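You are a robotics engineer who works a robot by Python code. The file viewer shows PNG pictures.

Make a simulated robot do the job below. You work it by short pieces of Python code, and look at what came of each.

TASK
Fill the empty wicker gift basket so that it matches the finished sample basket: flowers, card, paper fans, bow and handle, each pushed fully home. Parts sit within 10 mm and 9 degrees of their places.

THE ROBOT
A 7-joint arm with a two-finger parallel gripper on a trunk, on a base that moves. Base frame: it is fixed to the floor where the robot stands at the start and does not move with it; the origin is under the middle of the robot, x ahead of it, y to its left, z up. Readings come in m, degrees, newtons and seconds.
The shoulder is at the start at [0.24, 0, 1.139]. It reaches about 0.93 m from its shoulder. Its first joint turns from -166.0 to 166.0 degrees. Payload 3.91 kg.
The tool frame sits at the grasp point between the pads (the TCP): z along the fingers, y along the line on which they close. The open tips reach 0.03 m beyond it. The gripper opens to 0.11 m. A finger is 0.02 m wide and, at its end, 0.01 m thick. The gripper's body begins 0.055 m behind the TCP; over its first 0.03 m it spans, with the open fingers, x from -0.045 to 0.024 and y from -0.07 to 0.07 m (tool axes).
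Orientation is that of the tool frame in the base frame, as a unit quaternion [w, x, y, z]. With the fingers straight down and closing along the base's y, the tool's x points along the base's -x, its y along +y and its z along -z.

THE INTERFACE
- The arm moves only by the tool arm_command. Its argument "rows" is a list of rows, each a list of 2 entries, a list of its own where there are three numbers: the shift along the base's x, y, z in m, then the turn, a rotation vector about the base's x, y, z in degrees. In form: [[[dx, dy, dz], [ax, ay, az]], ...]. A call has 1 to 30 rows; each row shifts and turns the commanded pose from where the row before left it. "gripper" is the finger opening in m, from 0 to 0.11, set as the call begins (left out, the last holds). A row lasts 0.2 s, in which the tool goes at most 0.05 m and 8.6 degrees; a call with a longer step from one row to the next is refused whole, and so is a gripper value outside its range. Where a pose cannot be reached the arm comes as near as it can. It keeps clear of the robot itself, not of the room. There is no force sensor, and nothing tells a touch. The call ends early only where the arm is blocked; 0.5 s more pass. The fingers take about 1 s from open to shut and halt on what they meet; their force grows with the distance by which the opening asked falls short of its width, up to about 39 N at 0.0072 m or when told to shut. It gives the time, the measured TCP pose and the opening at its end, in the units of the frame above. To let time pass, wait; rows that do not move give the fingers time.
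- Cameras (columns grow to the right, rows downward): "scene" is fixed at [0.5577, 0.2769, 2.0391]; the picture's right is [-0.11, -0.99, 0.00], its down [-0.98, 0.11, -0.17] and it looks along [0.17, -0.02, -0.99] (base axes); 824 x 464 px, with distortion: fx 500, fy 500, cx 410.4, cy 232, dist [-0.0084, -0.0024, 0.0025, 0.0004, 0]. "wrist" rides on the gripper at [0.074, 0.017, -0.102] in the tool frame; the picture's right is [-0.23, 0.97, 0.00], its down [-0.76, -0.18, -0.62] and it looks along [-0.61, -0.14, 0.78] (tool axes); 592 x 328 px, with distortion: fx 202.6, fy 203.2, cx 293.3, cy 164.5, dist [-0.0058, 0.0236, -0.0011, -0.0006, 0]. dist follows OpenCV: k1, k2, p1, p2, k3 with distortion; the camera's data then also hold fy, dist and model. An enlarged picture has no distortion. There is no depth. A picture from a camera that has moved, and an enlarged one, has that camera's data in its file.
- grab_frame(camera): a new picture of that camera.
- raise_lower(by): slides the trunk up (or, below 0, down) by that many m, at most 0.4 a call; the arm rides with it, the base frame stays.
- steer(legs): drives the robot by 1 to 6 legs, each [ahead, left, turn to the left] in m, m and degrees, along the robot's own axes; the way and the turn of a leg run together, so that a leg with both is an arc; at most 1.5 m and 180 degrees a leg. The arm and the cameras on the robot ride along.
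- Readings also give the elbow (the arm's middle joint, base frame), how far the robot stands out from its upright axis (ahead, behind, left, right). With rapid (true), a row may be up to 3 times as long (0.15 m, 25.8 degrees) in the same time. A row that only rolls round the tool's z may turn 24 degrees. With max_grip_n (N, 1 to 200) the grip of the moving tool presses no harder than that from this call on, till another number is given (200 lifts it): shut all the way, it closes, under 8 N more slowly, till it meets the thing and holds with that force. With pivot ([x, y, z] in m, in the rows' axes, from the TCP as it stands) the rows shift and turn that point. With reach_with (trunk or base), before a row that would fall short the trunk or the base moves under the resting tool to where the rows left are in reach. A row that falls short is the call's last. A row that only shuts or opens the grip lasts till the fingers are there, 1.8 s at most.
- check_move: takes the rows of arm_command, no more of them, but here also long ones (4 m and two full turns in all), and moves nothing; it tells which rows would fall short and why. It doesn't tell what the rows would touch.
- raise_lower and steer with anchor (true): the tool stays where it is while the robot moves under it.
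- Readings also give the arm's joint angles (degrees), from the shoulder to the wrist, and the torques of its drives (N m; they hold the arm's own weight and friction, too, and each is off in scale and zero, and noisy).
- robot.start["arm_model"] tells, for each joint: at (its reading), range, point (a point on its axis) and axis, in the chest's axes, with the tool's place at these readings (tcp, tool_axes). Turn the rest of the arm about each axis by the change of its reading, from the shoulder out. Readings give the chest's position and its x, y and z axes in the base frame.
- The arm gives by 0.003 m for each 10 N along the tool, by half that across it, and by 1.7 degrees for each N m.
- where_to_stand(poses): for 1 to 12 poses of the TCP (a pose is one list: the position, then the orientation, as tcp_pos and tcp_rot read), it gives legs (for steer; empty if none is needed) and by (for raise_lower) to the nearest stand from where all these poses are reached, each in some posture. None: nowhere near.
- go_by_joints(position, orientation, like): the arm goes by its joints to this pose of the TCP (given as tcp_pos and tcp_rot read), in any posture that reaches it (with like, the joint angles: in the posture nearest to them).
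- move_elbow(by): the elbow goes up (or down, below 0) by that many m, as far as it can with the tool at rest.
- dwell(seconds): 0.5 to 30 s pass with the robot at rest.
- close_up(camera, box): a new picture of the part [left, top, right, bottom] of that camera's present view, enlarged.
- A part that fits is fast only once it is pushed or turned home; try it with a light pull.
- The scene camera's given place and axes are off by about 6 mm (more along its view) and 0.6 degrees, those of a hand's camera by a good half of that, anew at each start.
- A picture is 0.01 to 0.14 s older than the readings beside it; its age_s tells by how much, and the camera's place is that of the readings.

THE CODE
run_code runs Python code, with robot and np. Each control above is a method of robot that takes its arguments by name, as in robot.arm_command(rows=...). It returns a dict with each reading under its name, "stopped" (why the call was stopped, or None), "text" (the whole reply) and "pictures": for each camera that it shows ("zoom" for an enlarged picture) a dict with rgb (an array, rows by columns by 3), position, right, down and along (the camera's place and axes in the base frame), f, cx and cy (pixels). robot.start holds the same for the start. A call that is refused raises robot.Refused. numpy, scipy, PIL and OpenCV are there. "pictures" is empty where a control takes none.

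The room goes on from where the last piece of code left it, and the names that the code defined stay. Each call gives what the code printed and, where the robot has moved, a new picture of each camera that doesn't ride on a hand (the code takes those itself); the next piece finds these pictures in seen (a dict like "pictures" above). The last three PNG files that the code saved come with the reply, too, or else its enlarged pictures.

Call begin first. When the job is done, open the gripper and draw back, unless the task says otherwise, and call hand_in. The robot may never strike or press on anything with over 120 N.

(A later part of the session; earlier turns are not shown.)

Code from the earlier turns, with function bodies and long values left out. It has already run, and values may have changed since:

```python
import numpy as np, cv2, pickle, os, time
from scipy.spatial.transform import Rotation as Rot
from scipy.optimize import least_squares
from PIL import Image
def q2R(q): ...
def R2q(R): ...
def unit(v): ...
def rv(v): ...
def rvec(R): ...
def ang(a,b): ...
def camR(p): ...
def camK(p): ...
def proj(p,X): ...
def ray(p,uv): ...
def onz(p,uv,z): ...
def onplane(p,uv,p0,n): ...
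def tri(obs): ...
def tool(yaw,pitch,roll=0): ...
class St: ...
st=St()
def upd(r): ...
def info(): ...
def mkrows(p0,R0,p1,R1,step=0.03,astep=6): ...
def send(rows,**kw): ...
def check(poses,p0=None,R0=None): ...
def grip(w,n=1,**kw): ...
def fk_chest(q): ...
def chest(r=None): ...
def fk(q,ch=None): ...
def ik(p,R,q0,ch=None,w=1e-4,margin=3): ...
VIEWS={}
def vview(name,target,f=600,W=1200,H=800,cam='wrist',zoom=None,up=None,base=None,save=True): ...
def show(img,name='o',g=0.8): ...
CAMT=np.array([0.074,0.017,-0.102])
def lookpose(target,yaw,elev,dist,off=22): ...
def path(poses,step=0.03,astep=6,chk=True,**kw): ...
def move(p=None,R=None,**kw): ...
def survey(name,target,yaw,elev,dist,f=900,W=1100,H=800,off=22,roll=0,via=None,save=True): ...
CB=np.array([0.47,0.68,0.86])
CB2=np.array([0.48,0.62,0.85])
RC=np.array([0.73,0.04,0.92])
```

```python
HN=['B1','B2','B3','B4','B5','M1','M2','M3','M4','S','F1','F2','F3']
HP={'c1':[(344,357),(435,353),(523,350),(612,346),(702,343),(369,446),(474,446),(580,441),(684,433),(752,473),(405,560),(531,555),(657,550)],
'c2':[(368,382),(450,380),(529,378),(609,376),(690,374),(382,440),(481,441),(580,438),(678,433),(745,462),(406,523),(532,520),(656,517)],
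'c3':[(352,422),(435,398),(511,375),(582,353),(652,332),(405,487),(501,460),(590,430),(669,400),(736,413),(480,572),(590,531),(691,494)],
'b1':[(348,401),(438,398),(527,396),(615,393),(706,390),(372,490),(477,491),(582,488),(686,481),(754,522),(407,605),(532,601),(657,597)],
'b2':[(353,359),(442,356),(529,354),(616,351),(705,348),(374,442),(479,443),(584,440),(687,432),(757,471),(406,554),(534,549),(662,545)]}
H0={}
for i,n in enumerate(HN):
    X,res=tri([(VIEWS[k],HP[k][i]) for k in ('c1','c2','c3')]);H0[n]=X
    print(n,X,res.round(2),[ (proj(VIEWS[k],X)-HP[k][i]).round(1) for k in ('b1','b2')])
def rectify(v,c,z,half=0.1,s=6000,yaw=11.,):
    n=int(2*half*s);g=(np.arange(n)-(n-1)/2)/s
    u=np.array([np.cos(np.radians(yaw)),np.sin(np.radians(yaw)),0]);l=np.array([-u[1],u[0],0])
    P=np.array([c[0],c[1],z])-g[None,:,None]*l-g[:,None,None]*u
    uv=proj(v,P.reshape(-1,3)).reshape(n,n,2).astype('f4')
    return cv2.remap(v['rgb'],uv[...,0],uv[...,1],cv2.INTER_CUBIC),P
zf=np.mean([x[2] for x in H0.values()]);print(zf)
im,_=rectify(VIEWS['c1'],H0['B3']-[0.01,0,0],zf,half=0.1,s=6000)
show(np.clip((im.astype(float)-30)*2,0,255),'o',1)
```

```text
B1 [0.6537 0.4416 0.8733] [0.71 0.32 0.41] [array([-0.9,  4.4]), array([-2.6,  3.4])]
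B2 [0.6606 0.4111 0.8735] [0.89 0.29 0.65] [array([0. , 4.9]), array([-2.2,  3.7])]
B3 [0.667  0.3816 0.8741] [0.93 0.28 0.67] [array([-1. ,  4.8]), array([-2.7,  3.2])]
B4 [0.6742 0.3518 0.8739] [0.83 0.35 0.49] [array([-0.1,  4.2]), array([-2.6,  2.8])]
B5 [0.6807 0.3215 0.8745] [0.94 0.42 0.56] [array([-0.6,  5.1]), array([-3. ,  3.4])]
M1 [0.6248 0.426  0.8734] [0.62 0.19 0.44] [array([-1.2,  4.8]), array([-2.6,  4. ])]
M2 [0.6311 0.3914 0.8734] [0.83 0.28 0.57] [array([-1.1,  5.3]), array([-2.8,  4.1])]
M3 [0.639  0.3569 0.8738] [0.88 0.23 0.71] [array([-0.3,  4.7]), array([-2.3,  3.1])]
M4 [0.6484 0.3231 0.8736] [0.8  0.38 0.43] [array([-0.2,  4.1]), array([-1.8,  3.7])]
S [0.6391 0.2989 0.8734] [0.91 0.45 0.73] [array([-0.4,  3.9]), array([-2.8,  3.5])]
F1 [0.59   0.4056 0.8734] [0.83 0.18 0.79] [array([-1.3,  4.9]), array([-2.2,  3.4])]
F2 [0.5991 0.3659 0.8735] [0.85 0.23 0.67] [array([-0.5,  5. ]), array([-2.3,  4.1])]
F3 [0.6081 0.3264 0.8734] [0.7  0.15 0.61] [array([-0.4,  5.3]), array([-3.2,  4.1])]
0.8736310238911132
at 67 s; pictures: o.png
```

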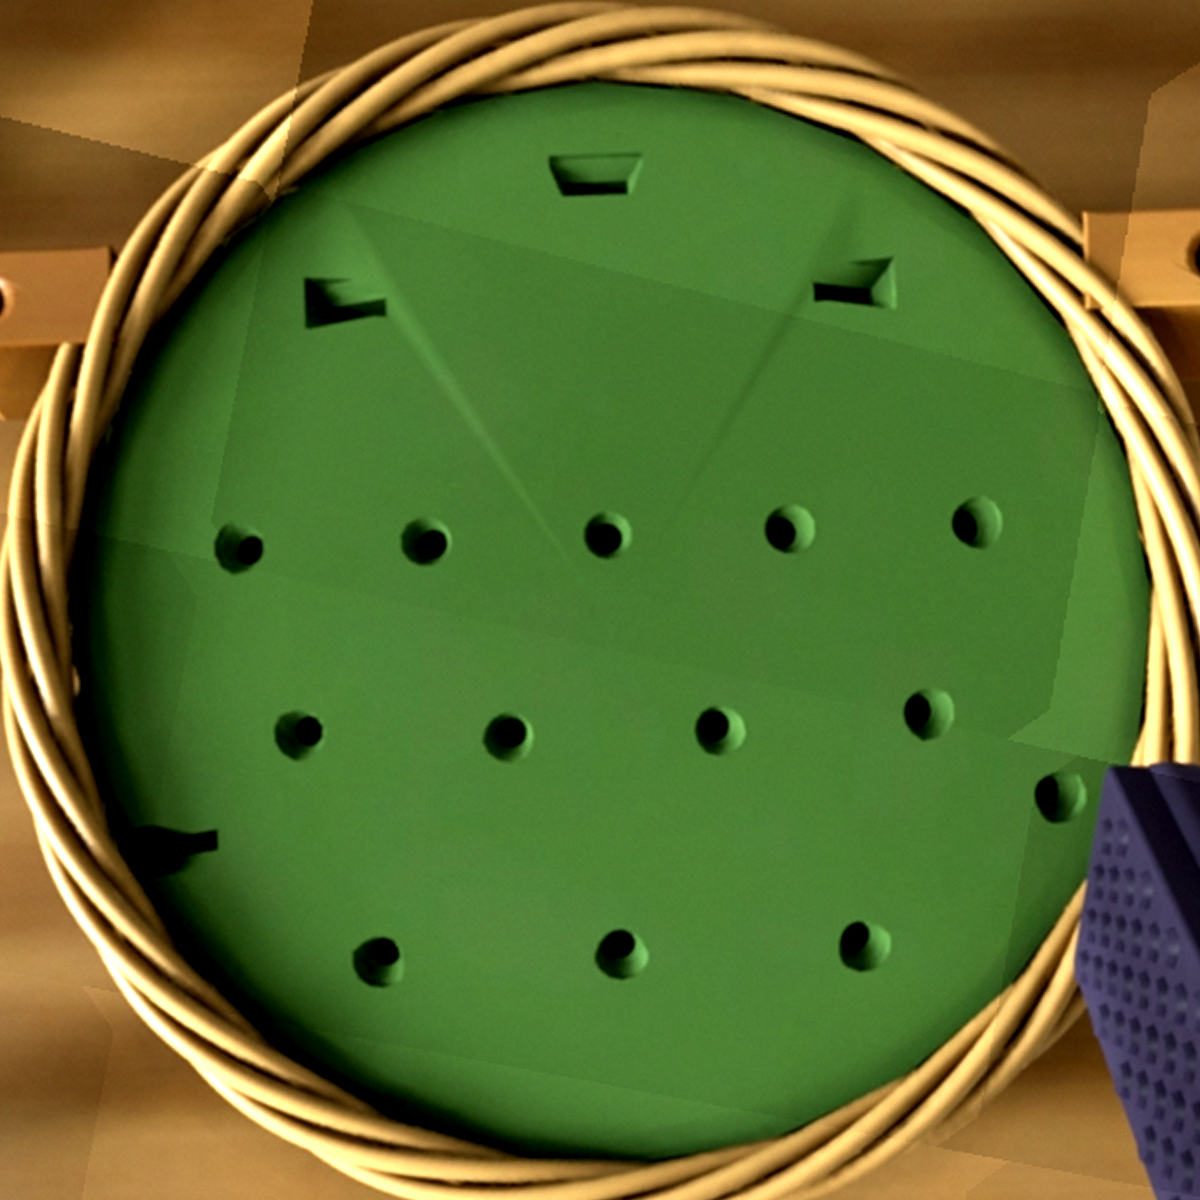

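```python
lib5=r'''
from scipy.ndimage import map_coordinates, gaussian_filter
def grad_img(v):
    if '_lg' not in v: v['_lg']=gaussian_filter(np.log(v['rgb'].astype('f4')+12),(0.8,0.8,0))
    return v['_lg']
def fitline(v,a,b,w,rng_=5,n=40):
    """refine a 2D bar of width w px between a and b; returns refined a,b,score"""
    L=grad_img(v);a=np.array(a,float);b=np.array(b,float);d=unit(b-a);nn=np.array([-d[1],d[0]])
    t=np.linspace(0,1,n);o=np.arange(-rng_-w-3,rng_+w+3.01,0.25)
    P=a+t[:,None,None]*(b-a)+o[None,:,None]*nn
    S=np.stack([map_coordinates(L[...,c],[P[...,1],P[...,0]],order=1,mode='nearest') for c in range(3)],-1)
    G=np.linalg.norm(np.gradient(S,axis=1),axis=-1)*4
    G=G/(np.percentile(G,92,axis=1,keepdims=True)+0.01); G=np.minimum(G,1.6)
    best=(-1,0,0,0);oo=np.arange(-rng_,rng_+.01,0.25);ii=np.arange(n)
    for ww in (w*.85,w,w*1.15):
        C=oo[:,None,None]*(1-t)+oo[None,:,None]*t
        i1=np.round((C-ww/2-o[0])*4).astype(int);i2=np.round((C+ww/2-o[0])*4).astype(int)
        sc=np.sqrt(G[ii,i1]*G[ii,i2]).mean(-1);k=np.unravel_index(sc.argmax(),sc.shape)
        if sc[k]>best[0]: best=(sc[k],oo[k[0]],oo[k[1]],ww)
    return a+best[1]*nn,b+best[2]*nn,best[0],best[3]
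def line3(obs):
    """obs: (view,a,b). returns point, dir (upwards), residuals mm"""
    Ns=[];ds=[]
    for v,a,b in obs:
        n=unit(np.cross(ray(v,a),ray(v,b)));Ns.append(n);ds.append(n@v['position'])
    Ns=np.array(Ns);d=np.linalg.svd(Ns)[2][-1];d*=np.sign(d[2])
    p=np.linalg.lstsq(np.r_[Ns,[[0,0,1.]]],np.r_[ds,0.92],rcond=None)[0]
    def f(x):
        p=np.array([x[0],x[1],0.92]);d=unit([x[2],x[3],1]);r=[]
        for v,a,b in obs:
            for uv in (a,b):
                rr=ray(v,uv);r.append((p-v['position'])@unit(np.cross(rr,d)))
        return np.array(r)*1000
    s=least_squares(f,[p[0],p[1],d[0]/d[2],d[1]/d[2]],loss='soft_l1')
    return np.array([s.x[0],s.x[1],0.92]),unit([s.x[2],s.x[3],1]),s.fun
def along(v,uv,p,d):
    """parameter on line (p,d) nearest to the pixel's ray"""
    r=ray(v,uv);w=p-v['position'];b=d@r
    return (b*(r@w)-d@w)/(1-b*b)
def draw(v,pts=(),segs=(),name='o',crop=None,k=1,g=0.75):
    im=(255*(v['rgb']/255.)**g).astype('u1');x0=y0=0
    if crop is not None: x0,y0,x1,y1=[int(c) for c in crop];im=im[y0:y1,x0:x1]
    im=cv2.resize(im,None,fx=k,fy=k,interpolation=cv2.INTER_CUBIC).copy()
    T=lambda uv:tuple(int(round(16*c)) for c in ((np.array(uv)-[x0,y0]+.5)*k-.5))
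    for i,uv in enumerate(pts):
        uv=proj(v,uv) if len(uv)==3 else uv
        cv2.circle(im,T(uv),32,(255,0,0),-1,cv2.LINE_AA,4)
    for a,b in segs:
        a=proj(v,a) if len(a)==3 else a;b=proj(v,b) if len(b)==3 else b
        cv2.line(im,T(a),T(b),(255,40,40),1,cv2.LINE_AA,4)
    if name: Image.fromarray(im).save(name+'.png')
    return im
'''
open('lib5.py','w').write(lib5); exec(lib5)
SEG={'s1':{'B1':[(312,408),(438,598)],'B2':[(427,362),(485,575)],'B3':[(550,310),(551,580)],'B4':[(669,342),(653,412)],'B5':[(768,372),(659,593)],'M1':[(394,547),(431,605)],'M2':[(518,507),(535,650)],'M4':[(744,487),(656,634)],'F3':[(696,636),(658,678)]},
's2':{'B1':[(340,392),(488,603)],'B2':[(436,345),(534,582)],'B3':[(552,295),(603,620)],'B4':[(695,333),(664,588)],'B5':[(831,374),(722,610)],'M1':[(371,511),(470,626)],'M2':[(479,504),(519,583)],'M3':[(609,508),(615,620)],'M4':[(735,537),(712,598)],'F1':[(440,660),(489,698)],'S':[(745,660),(729,684)]},
's3':{'B1':[(390,343),(547,588)],'B2':[(461,315),(592,603)],'B3':[(557,280),(639,618)],'B4':[(697,350),(689,635)],'B5':[(838,432),(748,654)],'M1':[(410,509),(492,594)],'M2':[(461,495),(563,635)],'M3':[(574,537),(620,647)],'M4':[(701,622),(697,670)]},
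's4':{'B1':[(226,331),(440,537)],'B2':[(373,282),(432,393)],'B3':[(545,235),(568,528)],'B4':[(720,255),(684,372)],'B5':[(880,279),(698,519)],'M1':[(355,523),(456,584)],'M2':[(500,522),(531,584)],'M3':[(631,518),(613,580)],'M4':[(778,491),(690,571)],'F1':[(474,662),(508,665)]}}
RS={}
for k,d in SEG.items():
    segs=[]
    for n,(a,b) in d.items():
        a,b,sc,w=fitline(VIEWS[k],a,b,9,4);RS.setdefault(n,[]).append((VIEWS[k],a,b));segs.append((a,b))
    draw(VIEWS[k],segs=segs,name='o'+k)
SL={}
for n,obs in RS.items():
    if len(obs)>=2:
        p,d,res=line3(obs);SL[n]=(p+d*(zf-p[2])/d[2],d);print(n,SL[n][0],d,res.round(1))
```

```text
B1 [0.7505 0.7531 0.8736] [-0.158   0.4071  0.8996] [-0.2 -1.   0.3  1.  -0.4 -1.3  0.3  0.8]
B2 [0.7645 0.7316 0.8736] [-0.0901  0.1935  0.9769] [-0.5 -0.2  0.1  0.2 -0.5 -0.2  0.7  0.3]
B3 [0.7766 0.7047 0.8736] [-0.0019  0.0033  1.    ] [-0.6 -0.7  0.1  0.1 -0.3 -0.2  0.9  0.6]
B4 [0.789  0.6793 0.8736] [ 0.0851 -0.1942  0.9773] [-1.  -1.   0.1 -0.3 -0.1  0.1  1.4  1.2]
B5 [0.8021 0.6514 0.8736] [ 0.1665 -0.3686  0.9146] [-1.2 -1.3 -0.1 -0.2  0.1  0.2  1.2  1.2]
M1 [0.7287 0.7406 0.8736] [-0.3282  0.2643  0.9069] [ 0.4  0.2 -0.9  0.1  0.7  0.2 -0.2 -0.5]
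M2 [0.7409 0.707  0.8736] [-0.2622  0.0163  0.9649] [-0.5 -0.3  0.4  0.1 -0.5 -0.3  0.4  0.3]
M4 [0.7708 0.6464 0.8736] [-0.0508 -0.4008  0.9147] [-1.  -1.3  0.2 -0.4  0.1  0.3  1.3  1. ]
M3 [0.7552 0.677  0.8736] [-0.1576 -0.2034  0.9663] [-0.  -0.3  0.   0.1  0.1  0.1]
F1 [0.6989 0.7149 0.8736] [-0.5083  0.0292  0.8607] [-0. -0. -0. -0.]
at 67 s; pictures: os2.png, os3.png, os4.png
```

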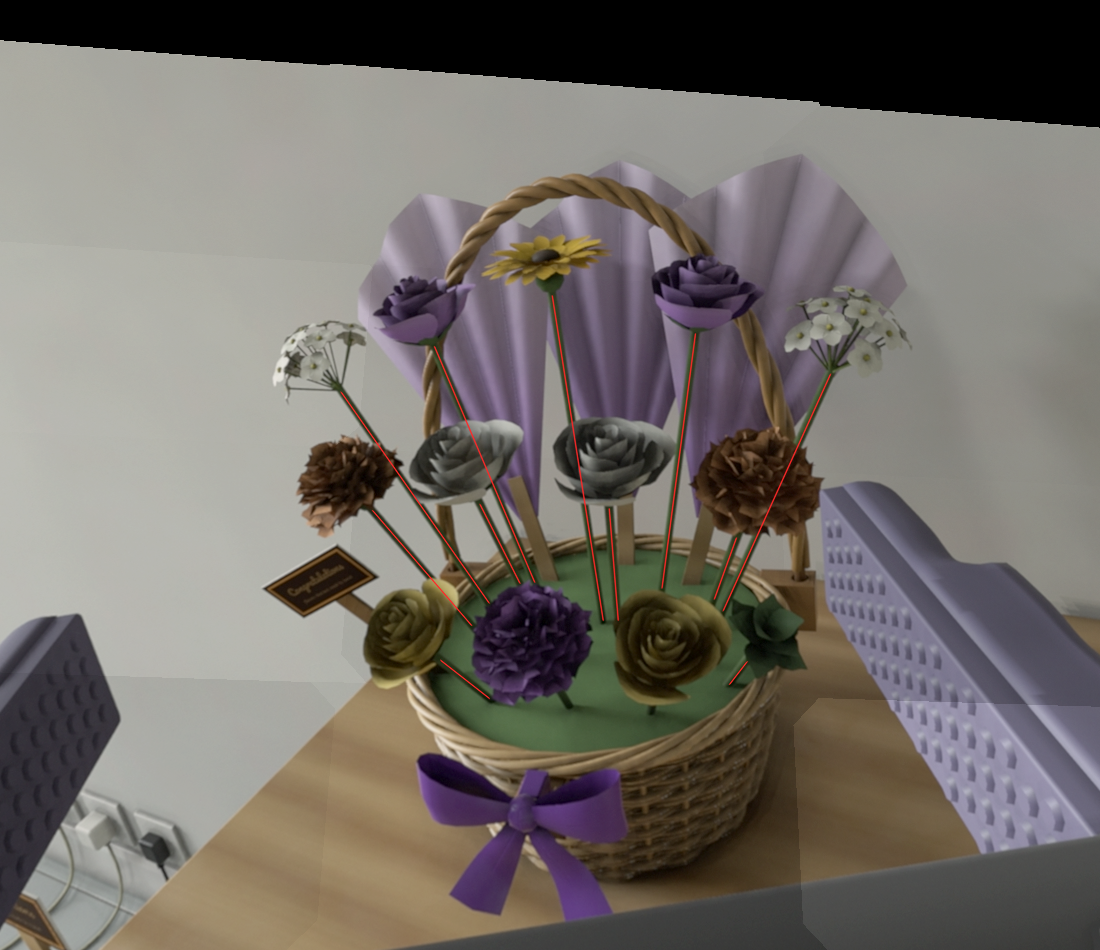

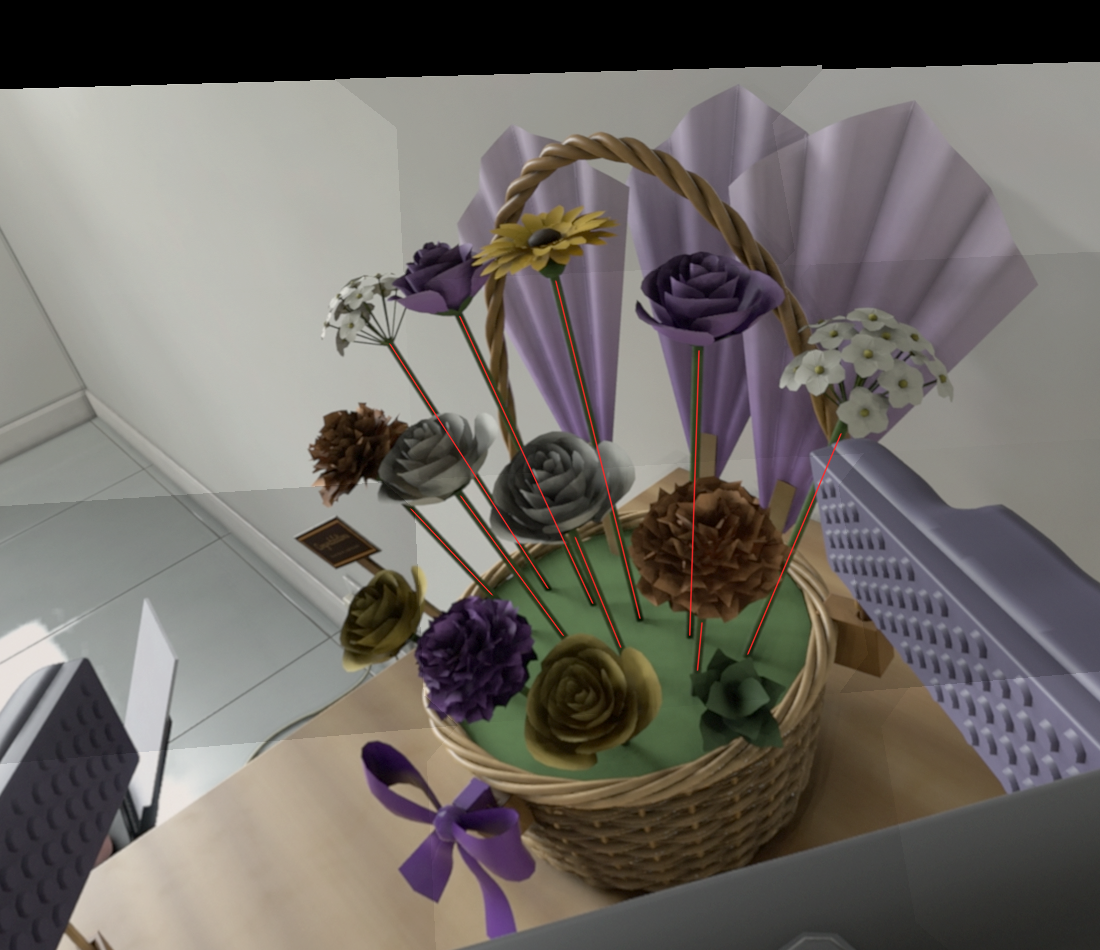

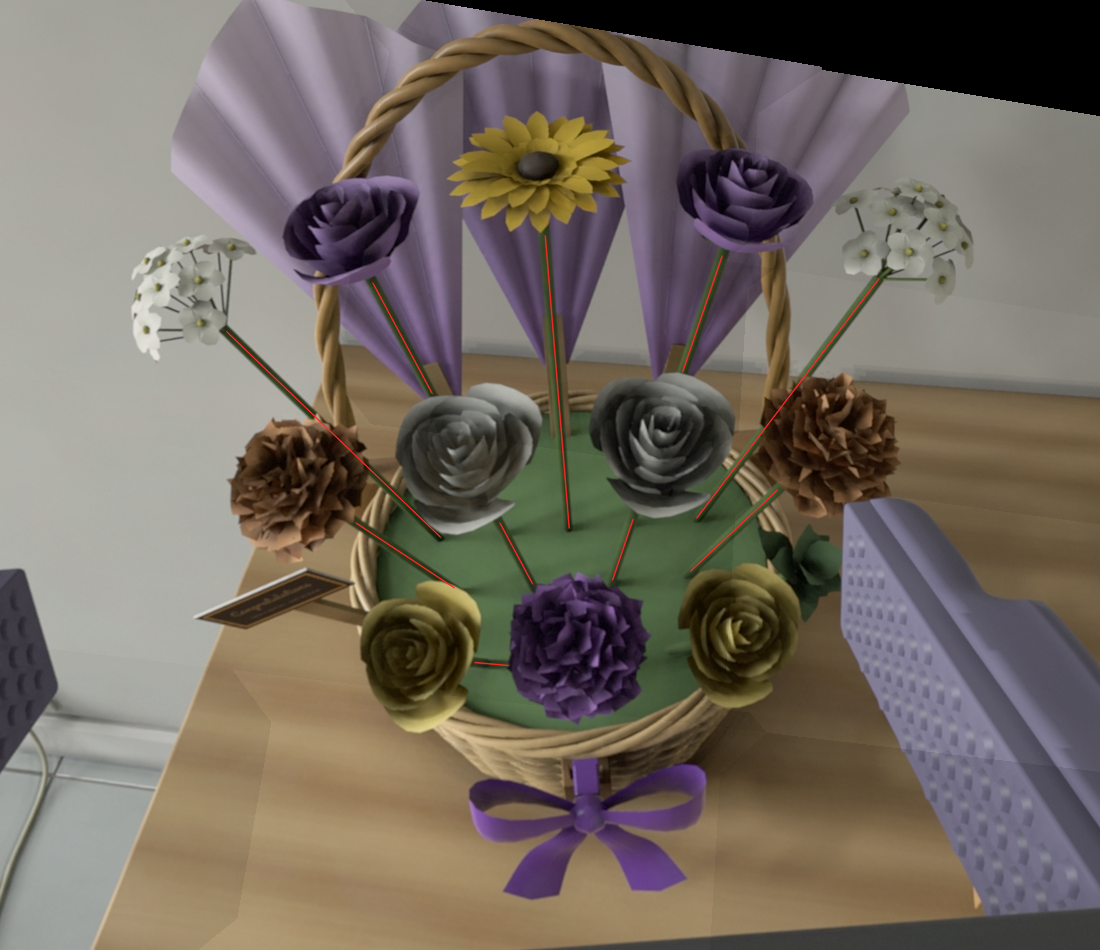

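```python
lib4b=open('lib4.py').read().replace("img[sel]=t[sel];best[sel]=m[sel]","""ins=(m>=0)&ok
                if ins.sum()>50:
                    gn=np.median((ref[ins].astype('f4')+2)/(cv2.GaussianBlur(t,(0,0),3)[ins].astype('f4')+2),axis=0); t=np.clip(t*gn,0,255).astype('u1')
                img[sel]=t[sel];best[sel]=m[sel]""").replace("best=np.full((H,W),-1.)","best=np.full((H,W),-1.);ref=img.copy()").replace("VIEWS={}\n","")
open('lib4b.py','w').write(lib4b);exec(lib4b)
def toolzx(z,x):
    z=unit(z);x=unit(np.array(x,float)-z*(np.array(x,float)@z));return np.array([x,np.cross(z,x),z]).T
def dirv(a): return np.array([np.cos(np.radians(a)),np.sin(np.radians(a)),0])
DN=np.array([0,0,-1.]);UP=-DN
path([(np.array([0.48,0.25,1.2]),tool(-10,35)),(np.array([0.42,0.3,1.2]),tool(11,70))]);info()
upd(robot.steer(legs=[[0.2,0,0]]));info()
```

```text
t 70.2 tcp [0.4231 0.3012 1.2003] z [ 0.34    0.0643 -0.9382] x [0.9211 0.1786 0.346 ] gap 0.1101 
 q [ -76.4  110.7   62.   113.6 -106.8  -90.8  136. ] elbow [0.059, 0.4588, 1.2779] base [-0.2221, 0.0826, 11.5] chest z 1.137
t 72.1 tcp [0.6222 0.3451 1.1991] z [ 0.3336  0.0703 -0.9401] x [0.9224 0.1817 0.3409] gap 0.1101 
 q [ -76.3  110.9   62.1  113.4 -106.9  -91.   136. ] elbow [0.253, 0.5029, 1.2827] base [-0.0247, 0.1238, 11.8] chest z 1.1381
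at 72 s; pictures: scene
```

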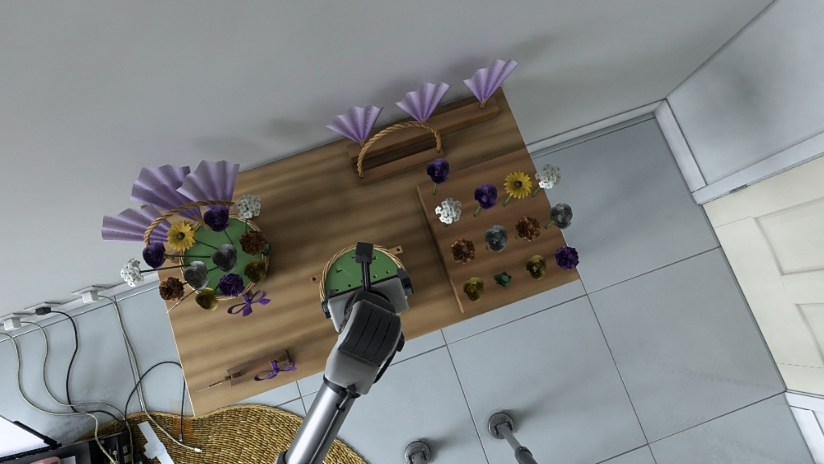

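```python
BC=np.array([0.648,0.376,0.8736])
def look2(name,target,R,dist,off=20,f=900,W=900,H=900,via=None,save=True,side=0):
    d=R@unit([-np.sin(np.radians(off)),np.sin(np.radians(side))-0.08,np.cos(np.radians(off))])
    p=np.array(target)-d*dist-R@CAMT
    path((via or [])+[(p,R)]); upd(robot.dwell(seconds=0.5)); print(name,st.p,st.q,st.r['elbow'])
    return vview(name,target,f=f,W=W,H=H,save=save,up=dirv(11))
look2('d1',BC,toolzx(DN,dirv(60)),0.31,save=False)
look2('d2',BC,toolzx(DN,dirv(101)),0.29)
look2('d3',BC,toolzx(DN,dirv(146)),0.33,save=False)
look2('d4',BC,toolzx(DN,dirv(191)),0.29)
look2('d5',BC,toolzx(DN,dirv(236)),0.33,save=False)
look2('d6',BC,toolzx(DN,dirv(281)),0.31)
```

```text
d1 [0.6729 0.3994 1.0638] [ -64.9  104.1   83.2   97.5 -104.8  -94.6   97.7] [0.3264, 0.5049, 1.2314]
d2 [0.6465 0.4024 1.0432] [ -69.5  106.2   86.7  103.2 -106.6  -89.2   56.4] [0.2996, 0.5087, 1.2442]
d3 [0.6218 0.4035 1.0804] [ -73.5  109.4   82.4  105.4 -110.7  -91.8   12.3] [0.2765, 0.5068, 1.2634]
d4 [0.6204 0.3776 1.0438] [ -72.   109.    86.3  109.8 -109.3  -87.2  -37.5] [0.2859, 0.5054, 1.2541]
d5 [0.62   0.3503 1.0816] [ -70.8  110.4   80.9  110.6 -112.1  -90.7  -85.5] [0.291, 0.5016, 1.2674]
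d6 [0.6452 0.3445 1.0603] [ -66.1  108.    83.8  107.6 -108.9  -90.4 -131.6] [0.3199, 0.4982, 1.2517]
at 88 s; pictures: scene, d2.png, d4.png, d6.png
```

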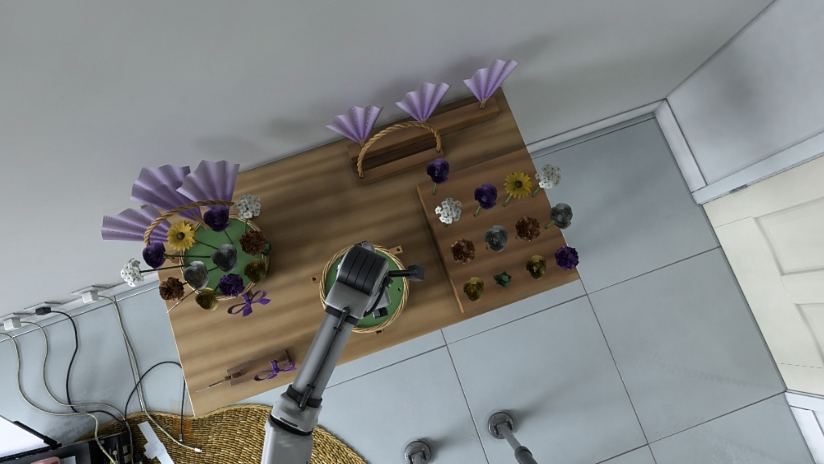

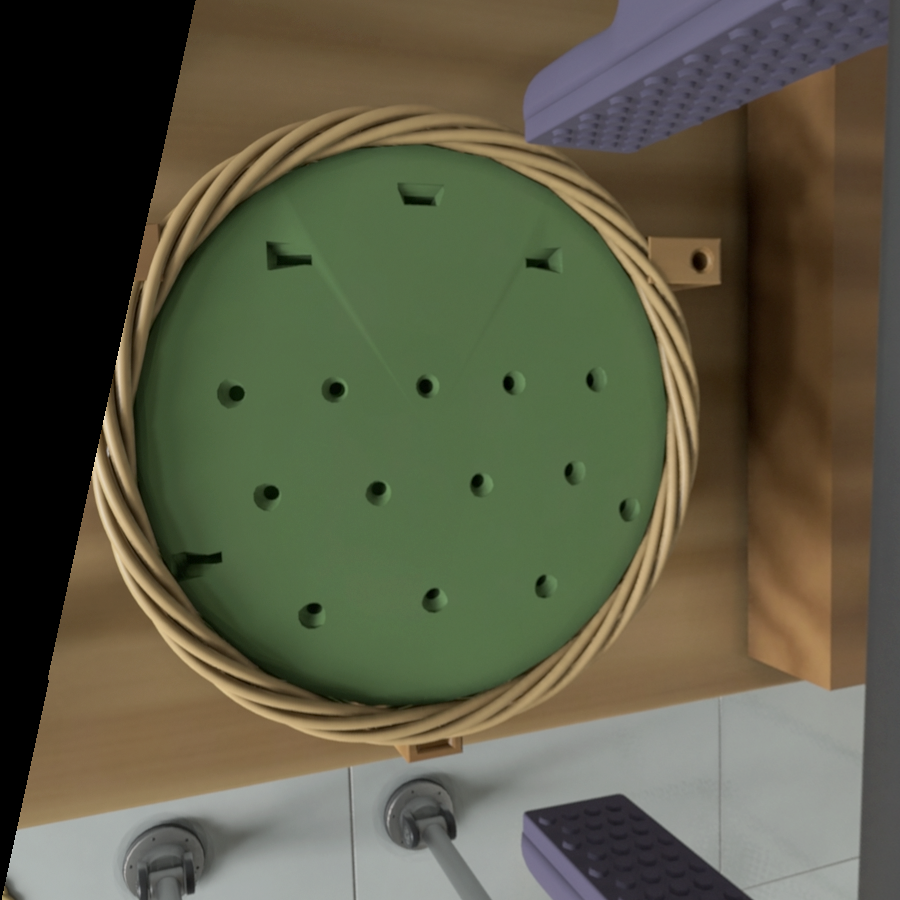

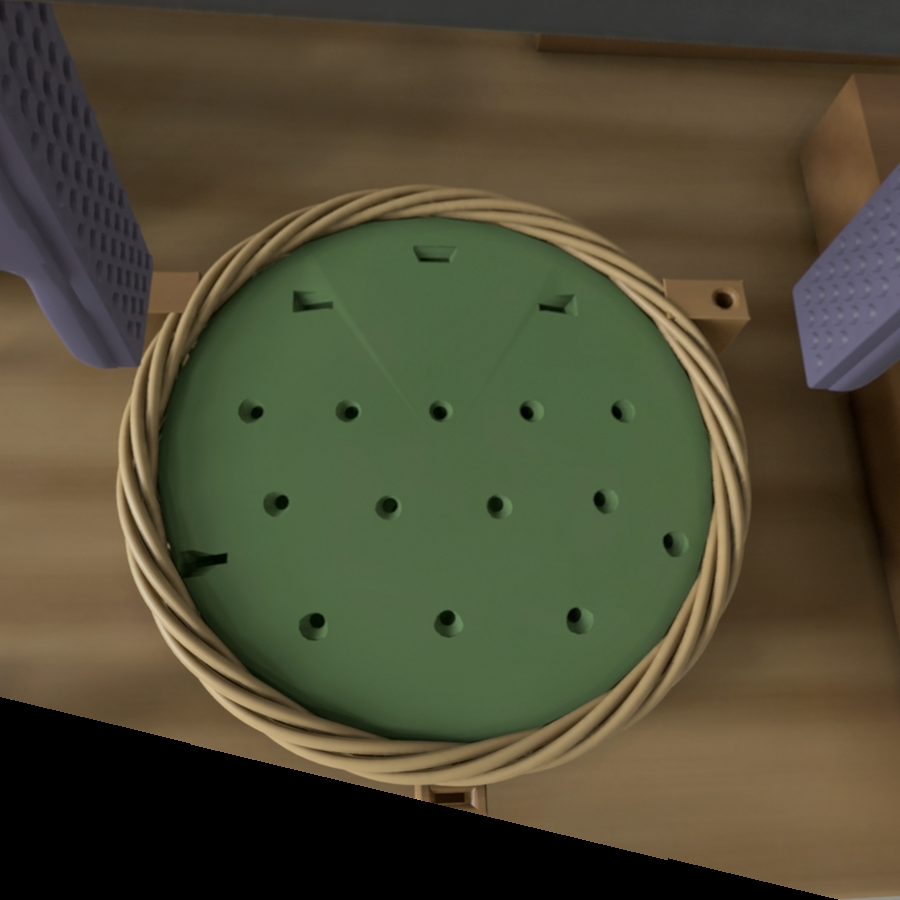

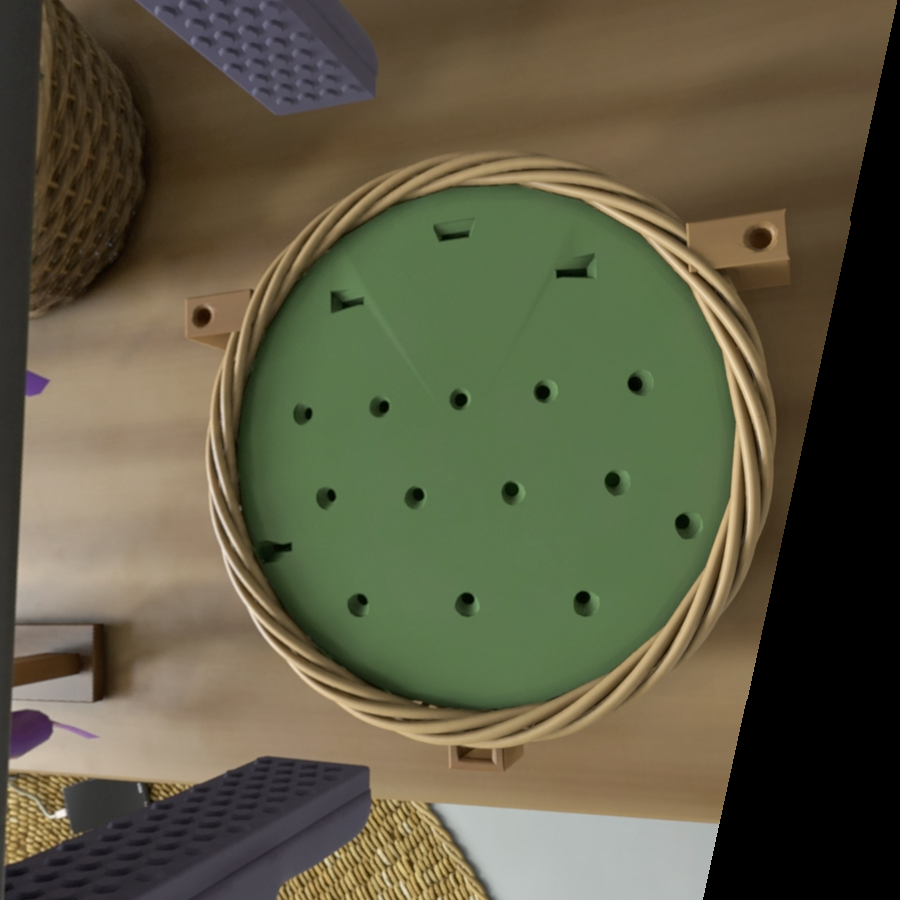

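```python
lib6=r'''
from scipy.ndimage import median_filter
def patch(v,c,half=0.009,s=8000):
    return rectify(v,c,c[2],half=half,s=s)
def findhole(v,c,rad=(3.7,3.9,4.1,4.3),search=3.5,dbg=None):
    im,P=patch(v,c);s=8.;n=im.shape[0]
    L=cv2.GaussianBlur(np.log(im[...,1].astype('f4')+10),(0,0),1.2)
    G=np.hypot(*np.gradient(L))*s
    G=np.tanh(G/0.12)
    yy,xx=np.mgrid[-48:49,-48:49];rr=np.hypot(xx,yy)/s
    best=None
    for r in rad:
        k1=np.exp(-((rr-r)/0.2)**2);k2=np.exp(-((rr-r-0.9)/0.25)**2);K=(k1/k1.sum()-k2/k2.sum()).astype('f4')
        S=cv2.filter2D(G,-1,K,borderType=cv2.BORDER_REPLICATE)
        g=np.arange(n)-(n-1)/2;S[np.hypot(g[:,None],g[None,:])>search*s]=-1
        i,j=np.unravel_index(S.argmax(),S.shape)
        if best is None or S[i,j]>best[0]: best=(S[i,j],i,j,r)
    sc,i,j,r=best
    if dbg is not None:
        o=np.clip((im.astype(float)-20)*2,0,255).astype('u1').copy();cv2.circle(o,(int(j),int(i)),int(r*s),(255,0,0),1);dbg.append(o)
    return proj(v,P[i,j]),sc,r
def rectify(v,c,z,half=0.1,s=6000,yaw=11.,):
    n=int(round(2*half*s));g=(np.arange(n)-(n-1)/2)/s
    u=np.array([np.cos(np.radians(yaw)),np.sin(np.radians(yaw)),0]);l=np.array([-u[1],u[0],0])
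    P=np.array([c[0],c[1],z])-g[None,:,None]*l-g[:,None,None]*u
    uv=proj(v,P.reshape(-1,3)).reshape(n,n,2).astype('f4')
    return cv2.remap(v['rgb'],uv[...,0],uv[...,1],cv2.INTER_CUBIC),P
def toolzx(z,x):
    z=unit(z);x=unit(np.array(x,float)-z*(np.array(x,float)@z));return np.array([x,np.cross(z,x),z]).T
def dirv(a): return np.array([np.cos(np.radians(a)),np.sin(np.radians(a)),0])
DN=np.array([0,0,-1.]);UP=-DN
'''
open('lib6.py','w').write(lib6);exec(lib6)
OBS={};rows=[]
CV=['b1','b2','c1','c2','c3','d1','d2','d3','d4','d5','d6']
for k in CV:
    v=VIEWS[k];dbg=[]
    # coarse common offset first
    off=np.median([onz(v,findhole(v,H0[n],search=5)[0],H0[n][2])-H0[n] for n in HN],axis=0)
    OBS[k]={n:findhole(v,H0[n]+off,search=1.8,dbg=dbg) for n in HN}
    rows.append(np.hstack([d[22:-22,22:-22] for d in dbg]))
    print(k,off*1000,np.round([OBS[k][n][1] for n in HN],2))
Image.fromarray(np.vstack(rows)).save('o.png')
for k in CV[:3]:
    v=VIEWS[k];p,R=v['tcp'];print(R.T@(v['position']-p),(R.T@v['camR']).T.ravel())
```

```text
b1 [1.815  0.1856 0.    ] [0.71 0.7  0.75 0.75 0.76 0.72 0.73 0.75 0.74 0.6  0.71 0.75 0.68]
b2 [ 1.6888 -0.4517  0.    ] [0.64 0.72 0.76 0.75 0.74 0.71 0.74 0.75 0.7  0.65 0.71 0.75 0.67]
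c1 [0.421  0.8811 0.    ] [0.67 0.71 0.76 0.74 0.73 0.71 0.73 0.72 0.73 0.65 0.7  0.75 0.69]
c2 [ 0.0733 -0.0256  0.    ] [0.64 0.7  0.73 0.7  0.7  0.71 0.72 0.71 0.63 0.6  0.7  0.72 0.66]
c3 [ 0.0937 -0.5164  0.    ] [0.66 0.7  0.73 0.71 0.7  0.66 0.72 0.7  0.65 0.56 0.7  0.71 0.62]
d1 [2.2788 4.2791 0.    ] [0.68 0.7  0.74 0.74 0.72 0.72 0.76 0.72 0.67 0.58 0.74 0.77 0.69]
d2 [-0.2673  4.9507  0.    ] [0.73 0.75 0.78 0.74 0.47 0.74 0.75 0.74 0.66 0.41 0.78 0.74 0.7 ]
d3 [-3.4371  3.5978  0.    ] [0.68 0.74 0.73 0.72 0.71 0.67 0.74 0.73 0.68 0.57 0.75 0.69 0.68]
d4 [-4.9745 -0.2673  0.    ] [0.71 0.69 0.73 0.66 0.63 0.73 0.73 0.74 0.72 0.67 0.73 0.78 0.74]
d5 [-4.6406 -1.617   0.    ] [0.68 0.71 0.75 0.74 0.74 0.71 0.72 0.74 0.73 0.66 0.73 0.77 0.74]
d6 [-1.3006 -4.6984  0.    ] [0.57 0.7  0.76 0.77 0.73 0.69 0.7  0.74 0.74 0.69 0.75 0.78 0.73]
[ 0.0739  0.0178 -0.1007] [-0.2264  0.974  -0.0014 -0.7627 -0.1781 -0.6217 -0.6058 -0.1397  0.7832]
[ 0.074   0.0167 -0.1009] [-0.2282  0.9736 -0.0036 -0.7619 -0.1809 -0.6219 -0.6062 -0.1392  0.7831]
[ 0.0741  0.0159 -0.1006] [-0.227   0.9739  0.0002 -0.7617 -0.1774 -0.6232 -0.6069 -0.1416  0.7821]
at 88 s; pictures: o.png
```

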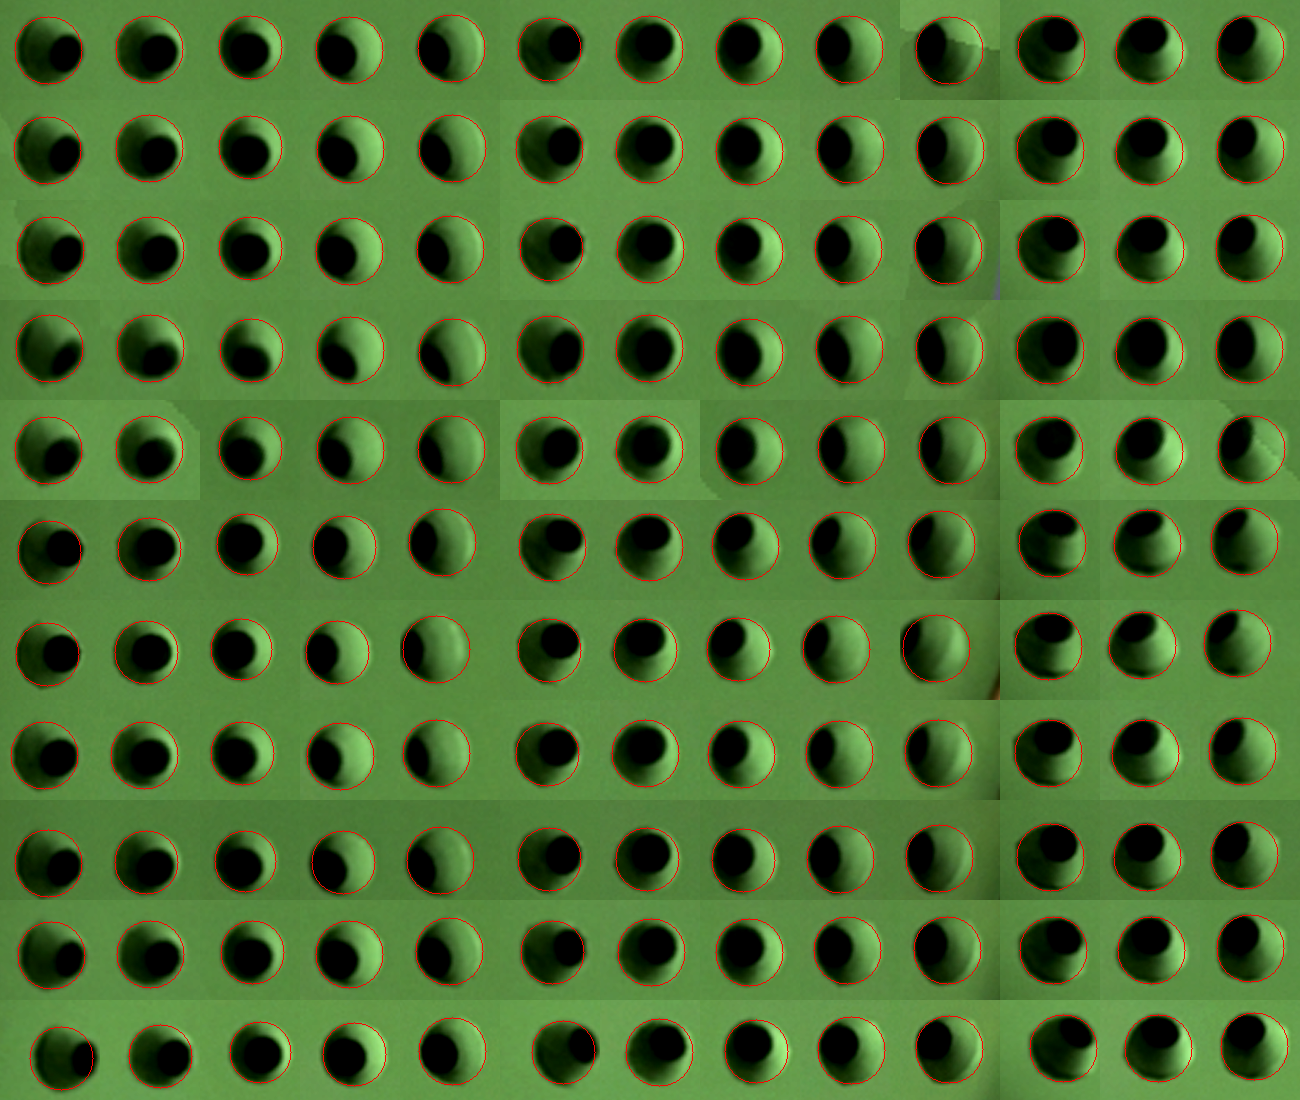

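```python
# nominal mount from mean of views
AV=[v for v in VIEWS.values() if v['cam']=='wrist']
MT0=np.mean([v['tcp'][1].T@(v['position']-v['tcp'][0]) for v in AV],axis=0)
MR0=Rot.from_matrix([v['tcp'][1].T@v['camR'] for v in AV]).mean().as_matrix()
print(MT0,MR0.T, np.std([v['tcp'][1].T@(v['position']-v['tcp'][0]) for v in AV],axis=0)*1000, np.std([rvec(MR0.T@v['tcp'][1].T@v['camR']) for v in AV],axis=0))
def toolpose(v,src):
    if src=='tcp': return v['tcp']
    R=v['camR']@MR0.T; p=v['position']-R@MT0
    if src=='cam': return p,R
    return (p+v['tcp'][0])/2, Rot.from_matrix([R,v['tcp'][1]]).mean().as_matrix()
def camray_local(v,uv): return v['camR'].T@ray(v,uv)
def BA(src,keys,sp=0.6,sr=0.12):
    LR={k:np.array([camray_local(VIEWS[k],OBS[k][n][0]) for n in HN]) for k in keys}
    Wt={k:np.array([1. if OBS[k][n][1]>0.55 else 0.2 for n in HN]) for k in keys}
    TP={k:toolpose(VIEWS[k],src) for k in keys}
    def f(x):
        MT=MT0+x[:3]/1000;MR=MR0@rv(x[3:6]);Hh=np.c_[x[7:33].reshape(13,2)/1000,np.full(13,x[6]/1000)];r=[x[:3]/4,x[3:6]/0.5]
        for i,k in enumerate(keys):
            e=x[33+6*i:39+6*i];p,R=TP[k];p=p+e[:3]/1000;R=rv(e[3:])@R
            C=p+R@MT;D=LR[k]@(R@MR).T
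            Q=C+D*((Hh[0,2]-C[2])/D[:,2:])
            r+=[((Q-Hh)[:,:2]*Wt[k][:,None]).ravel()*1000/0.12,e[:3]/sp,e[3:]/sr]
        return np.concatenate(r)
    x0=np.r_[np.zeros(6),zf*1000,np.array([H0[n][:2] for n in HN]).ravel()*1000,np.zeros(6*len(keys))]
    s=least_squares(f,x0,loss='soft_l1',f_scale=2)
    C=np.linalg.inv(s.jac.T@s.jac)
    print(src,'cost',s.cost,'mount',s.x[:6],'sd',np.sqrt(np.diag(C))[:9],'z',s.x[6]);E=s.x[33:].reshape(-1,6);print(' pose rms',np.sqrt((E**2).mean(0)))
    return s
for src in ('tcp','cam','avg'): s=BA(src,CV)
print(s.x[33:].reshape(-1,6))
```

```text
[ 0.0737  0.017  -0.1009] [[-0.2269  0.9739 -0.0006]
 [-0.7618 -0.1779 -0.6229]
 [-0.6068 -0.1409  0.7823]] [0.7105 0.9339 0.7439] [0.0563 0.0746 0.0774]
tcp cost 32.92051628856122 mount [-2.2092  0.5791  0.0677 -0.3266 -0.1707 -0.0465] sd [1.0102 0.4187 2.4941 0.0728 0.0723 0.1291 0.6221 0.3341 0.5909] z 869.6389509906005
 pose rms [0.4063 0.3815 0.4109 0.0494 0.0575 0.0712]
cam cost 32.97716476786093 mount [-2.0401  0.7532 -0.1541 -0.3289 -0.2497  0.0322] sd [1.0271 0.4204 2.5488 0.0722 0.072  0.1288 0.6527 0.3286 0.6008] z 869.6966671261439
 pose rms [0.3339 0.404  0.5518 0.046  0.0465 0.0283]
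avg cost 28.717853756584717 mount [-2.0821  0.6771 -0.1701 -0.328  -0.2099 -0.0057] sd [1.0047 0.4147 2.481  0.0722 0.0719 0.1285 0.6255 0.3276 0.5846] z 869.6564996314705
 pose rms [0.3353 0.2722 0.3346 0.0353 0.0491 0.0437]
[[ 0.117  -0.3974 -0.4602 -0.0567 -0.0169  0.0064]
 [-0.1955  0.3151 -0.3403  0.0493  0.0398 -0.0722]
 [ 0.6645 -0.0395  0.1531 -0.0114 -0.1128  0.0286]
 [-0.3366 -0.0773  0.2414  0.0007  0.0203  0.001 ]
 [ 0.0952 -0.2588 -0.2436  0.0219  0.036  -0.0145]
 [-0.1869 -0.0991  0.4288 -0.0459  0.0683  0.0435]
 [-0.2288  0.1685  0.5051 -0.0074  0.0731  0.0682]
 [-0.3299  0.3654 -0.343  -0.0194  0.0115  0.0431]
 [ 0.6441  0.0826 -0.105   0.0554 -0.0001 -0.0525]
 [-0.0952 -0.4225 -0.2033 -0.0336 -0.0011 -0.0448]
 [-0.0206  0.3552  0.3921 -0.0268  0.0083 -0.0396]]
at 88 s; pictures: none, as the robot has not moved
```

```python
look2('e1',BC,toolzx(DN,dirv(191)),0.42,save=False,side=22,f=1100,W=800,H=800)
look2('e2',BC,toolzx(DN,dirv(191)),0.40,save=False,side=-25,f=1100,W=800,H=800,off=12)
look2('e3',BC,toolzx(DN,dirv(191)),0.21,save=True,f=750,W=900,H=900,via=[(np.array([0.62,0.38,1.12]),toolzx(DN,dirv(191)))])
look2('e4',BC,toolzx(DN,dirv(101)),0.21,save=False,f=750,W=900,H=900)
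look2('e5',BC,toolzx(DN,dirv(101)),0.36,save=True,side=38,off=14,f=1100,W=800,H=800)
look2('e6',BC,toolzx(DN,dirv(101)),0.36,save=True,side=-28,off=12,f=1100,W=800,H=800)
```

```text
e1 [0.6127 0.2305 1.1515] [ -56.   105.8   66.2  112.3 -114.3 -105.   -62.3] [0.3697, 0.4763, 1.2524]
e2 [0.6164 0.5339 1.1194] [ -75.2  104.9   78.1   86.4 -104.5 -102.5  -13.7] [0.2656, 0.5158, 1.2389]
e3 [0.6495 0.378  0.9706] [-67.2  97.4  89.9 107.  -97.4 -87.8 -38.5] [0.316, 0.5173, 1.1875]
e4 [0.6484 0.3712 0.9671] [-66.9  94.9  88.5 107.8 -95.3 -89.9  49.5] [0.3186, 0.5155, 1.1672]
e5 [0.4628 0.3447 1.0773] [ -93.    99.8   66.5  136.  -113.7  -98.5   44.1] [0.1565, 0.524, 1.214]
e6 [0.8051 0.3955 1.0806] [ -41.4  102.7   85.4   63.3  -99.3 -100.    67.7] [0.4495, 0.4313, 1.22]
at 108 s; pictures: scene, e3.png, e5.png, e6.png
```

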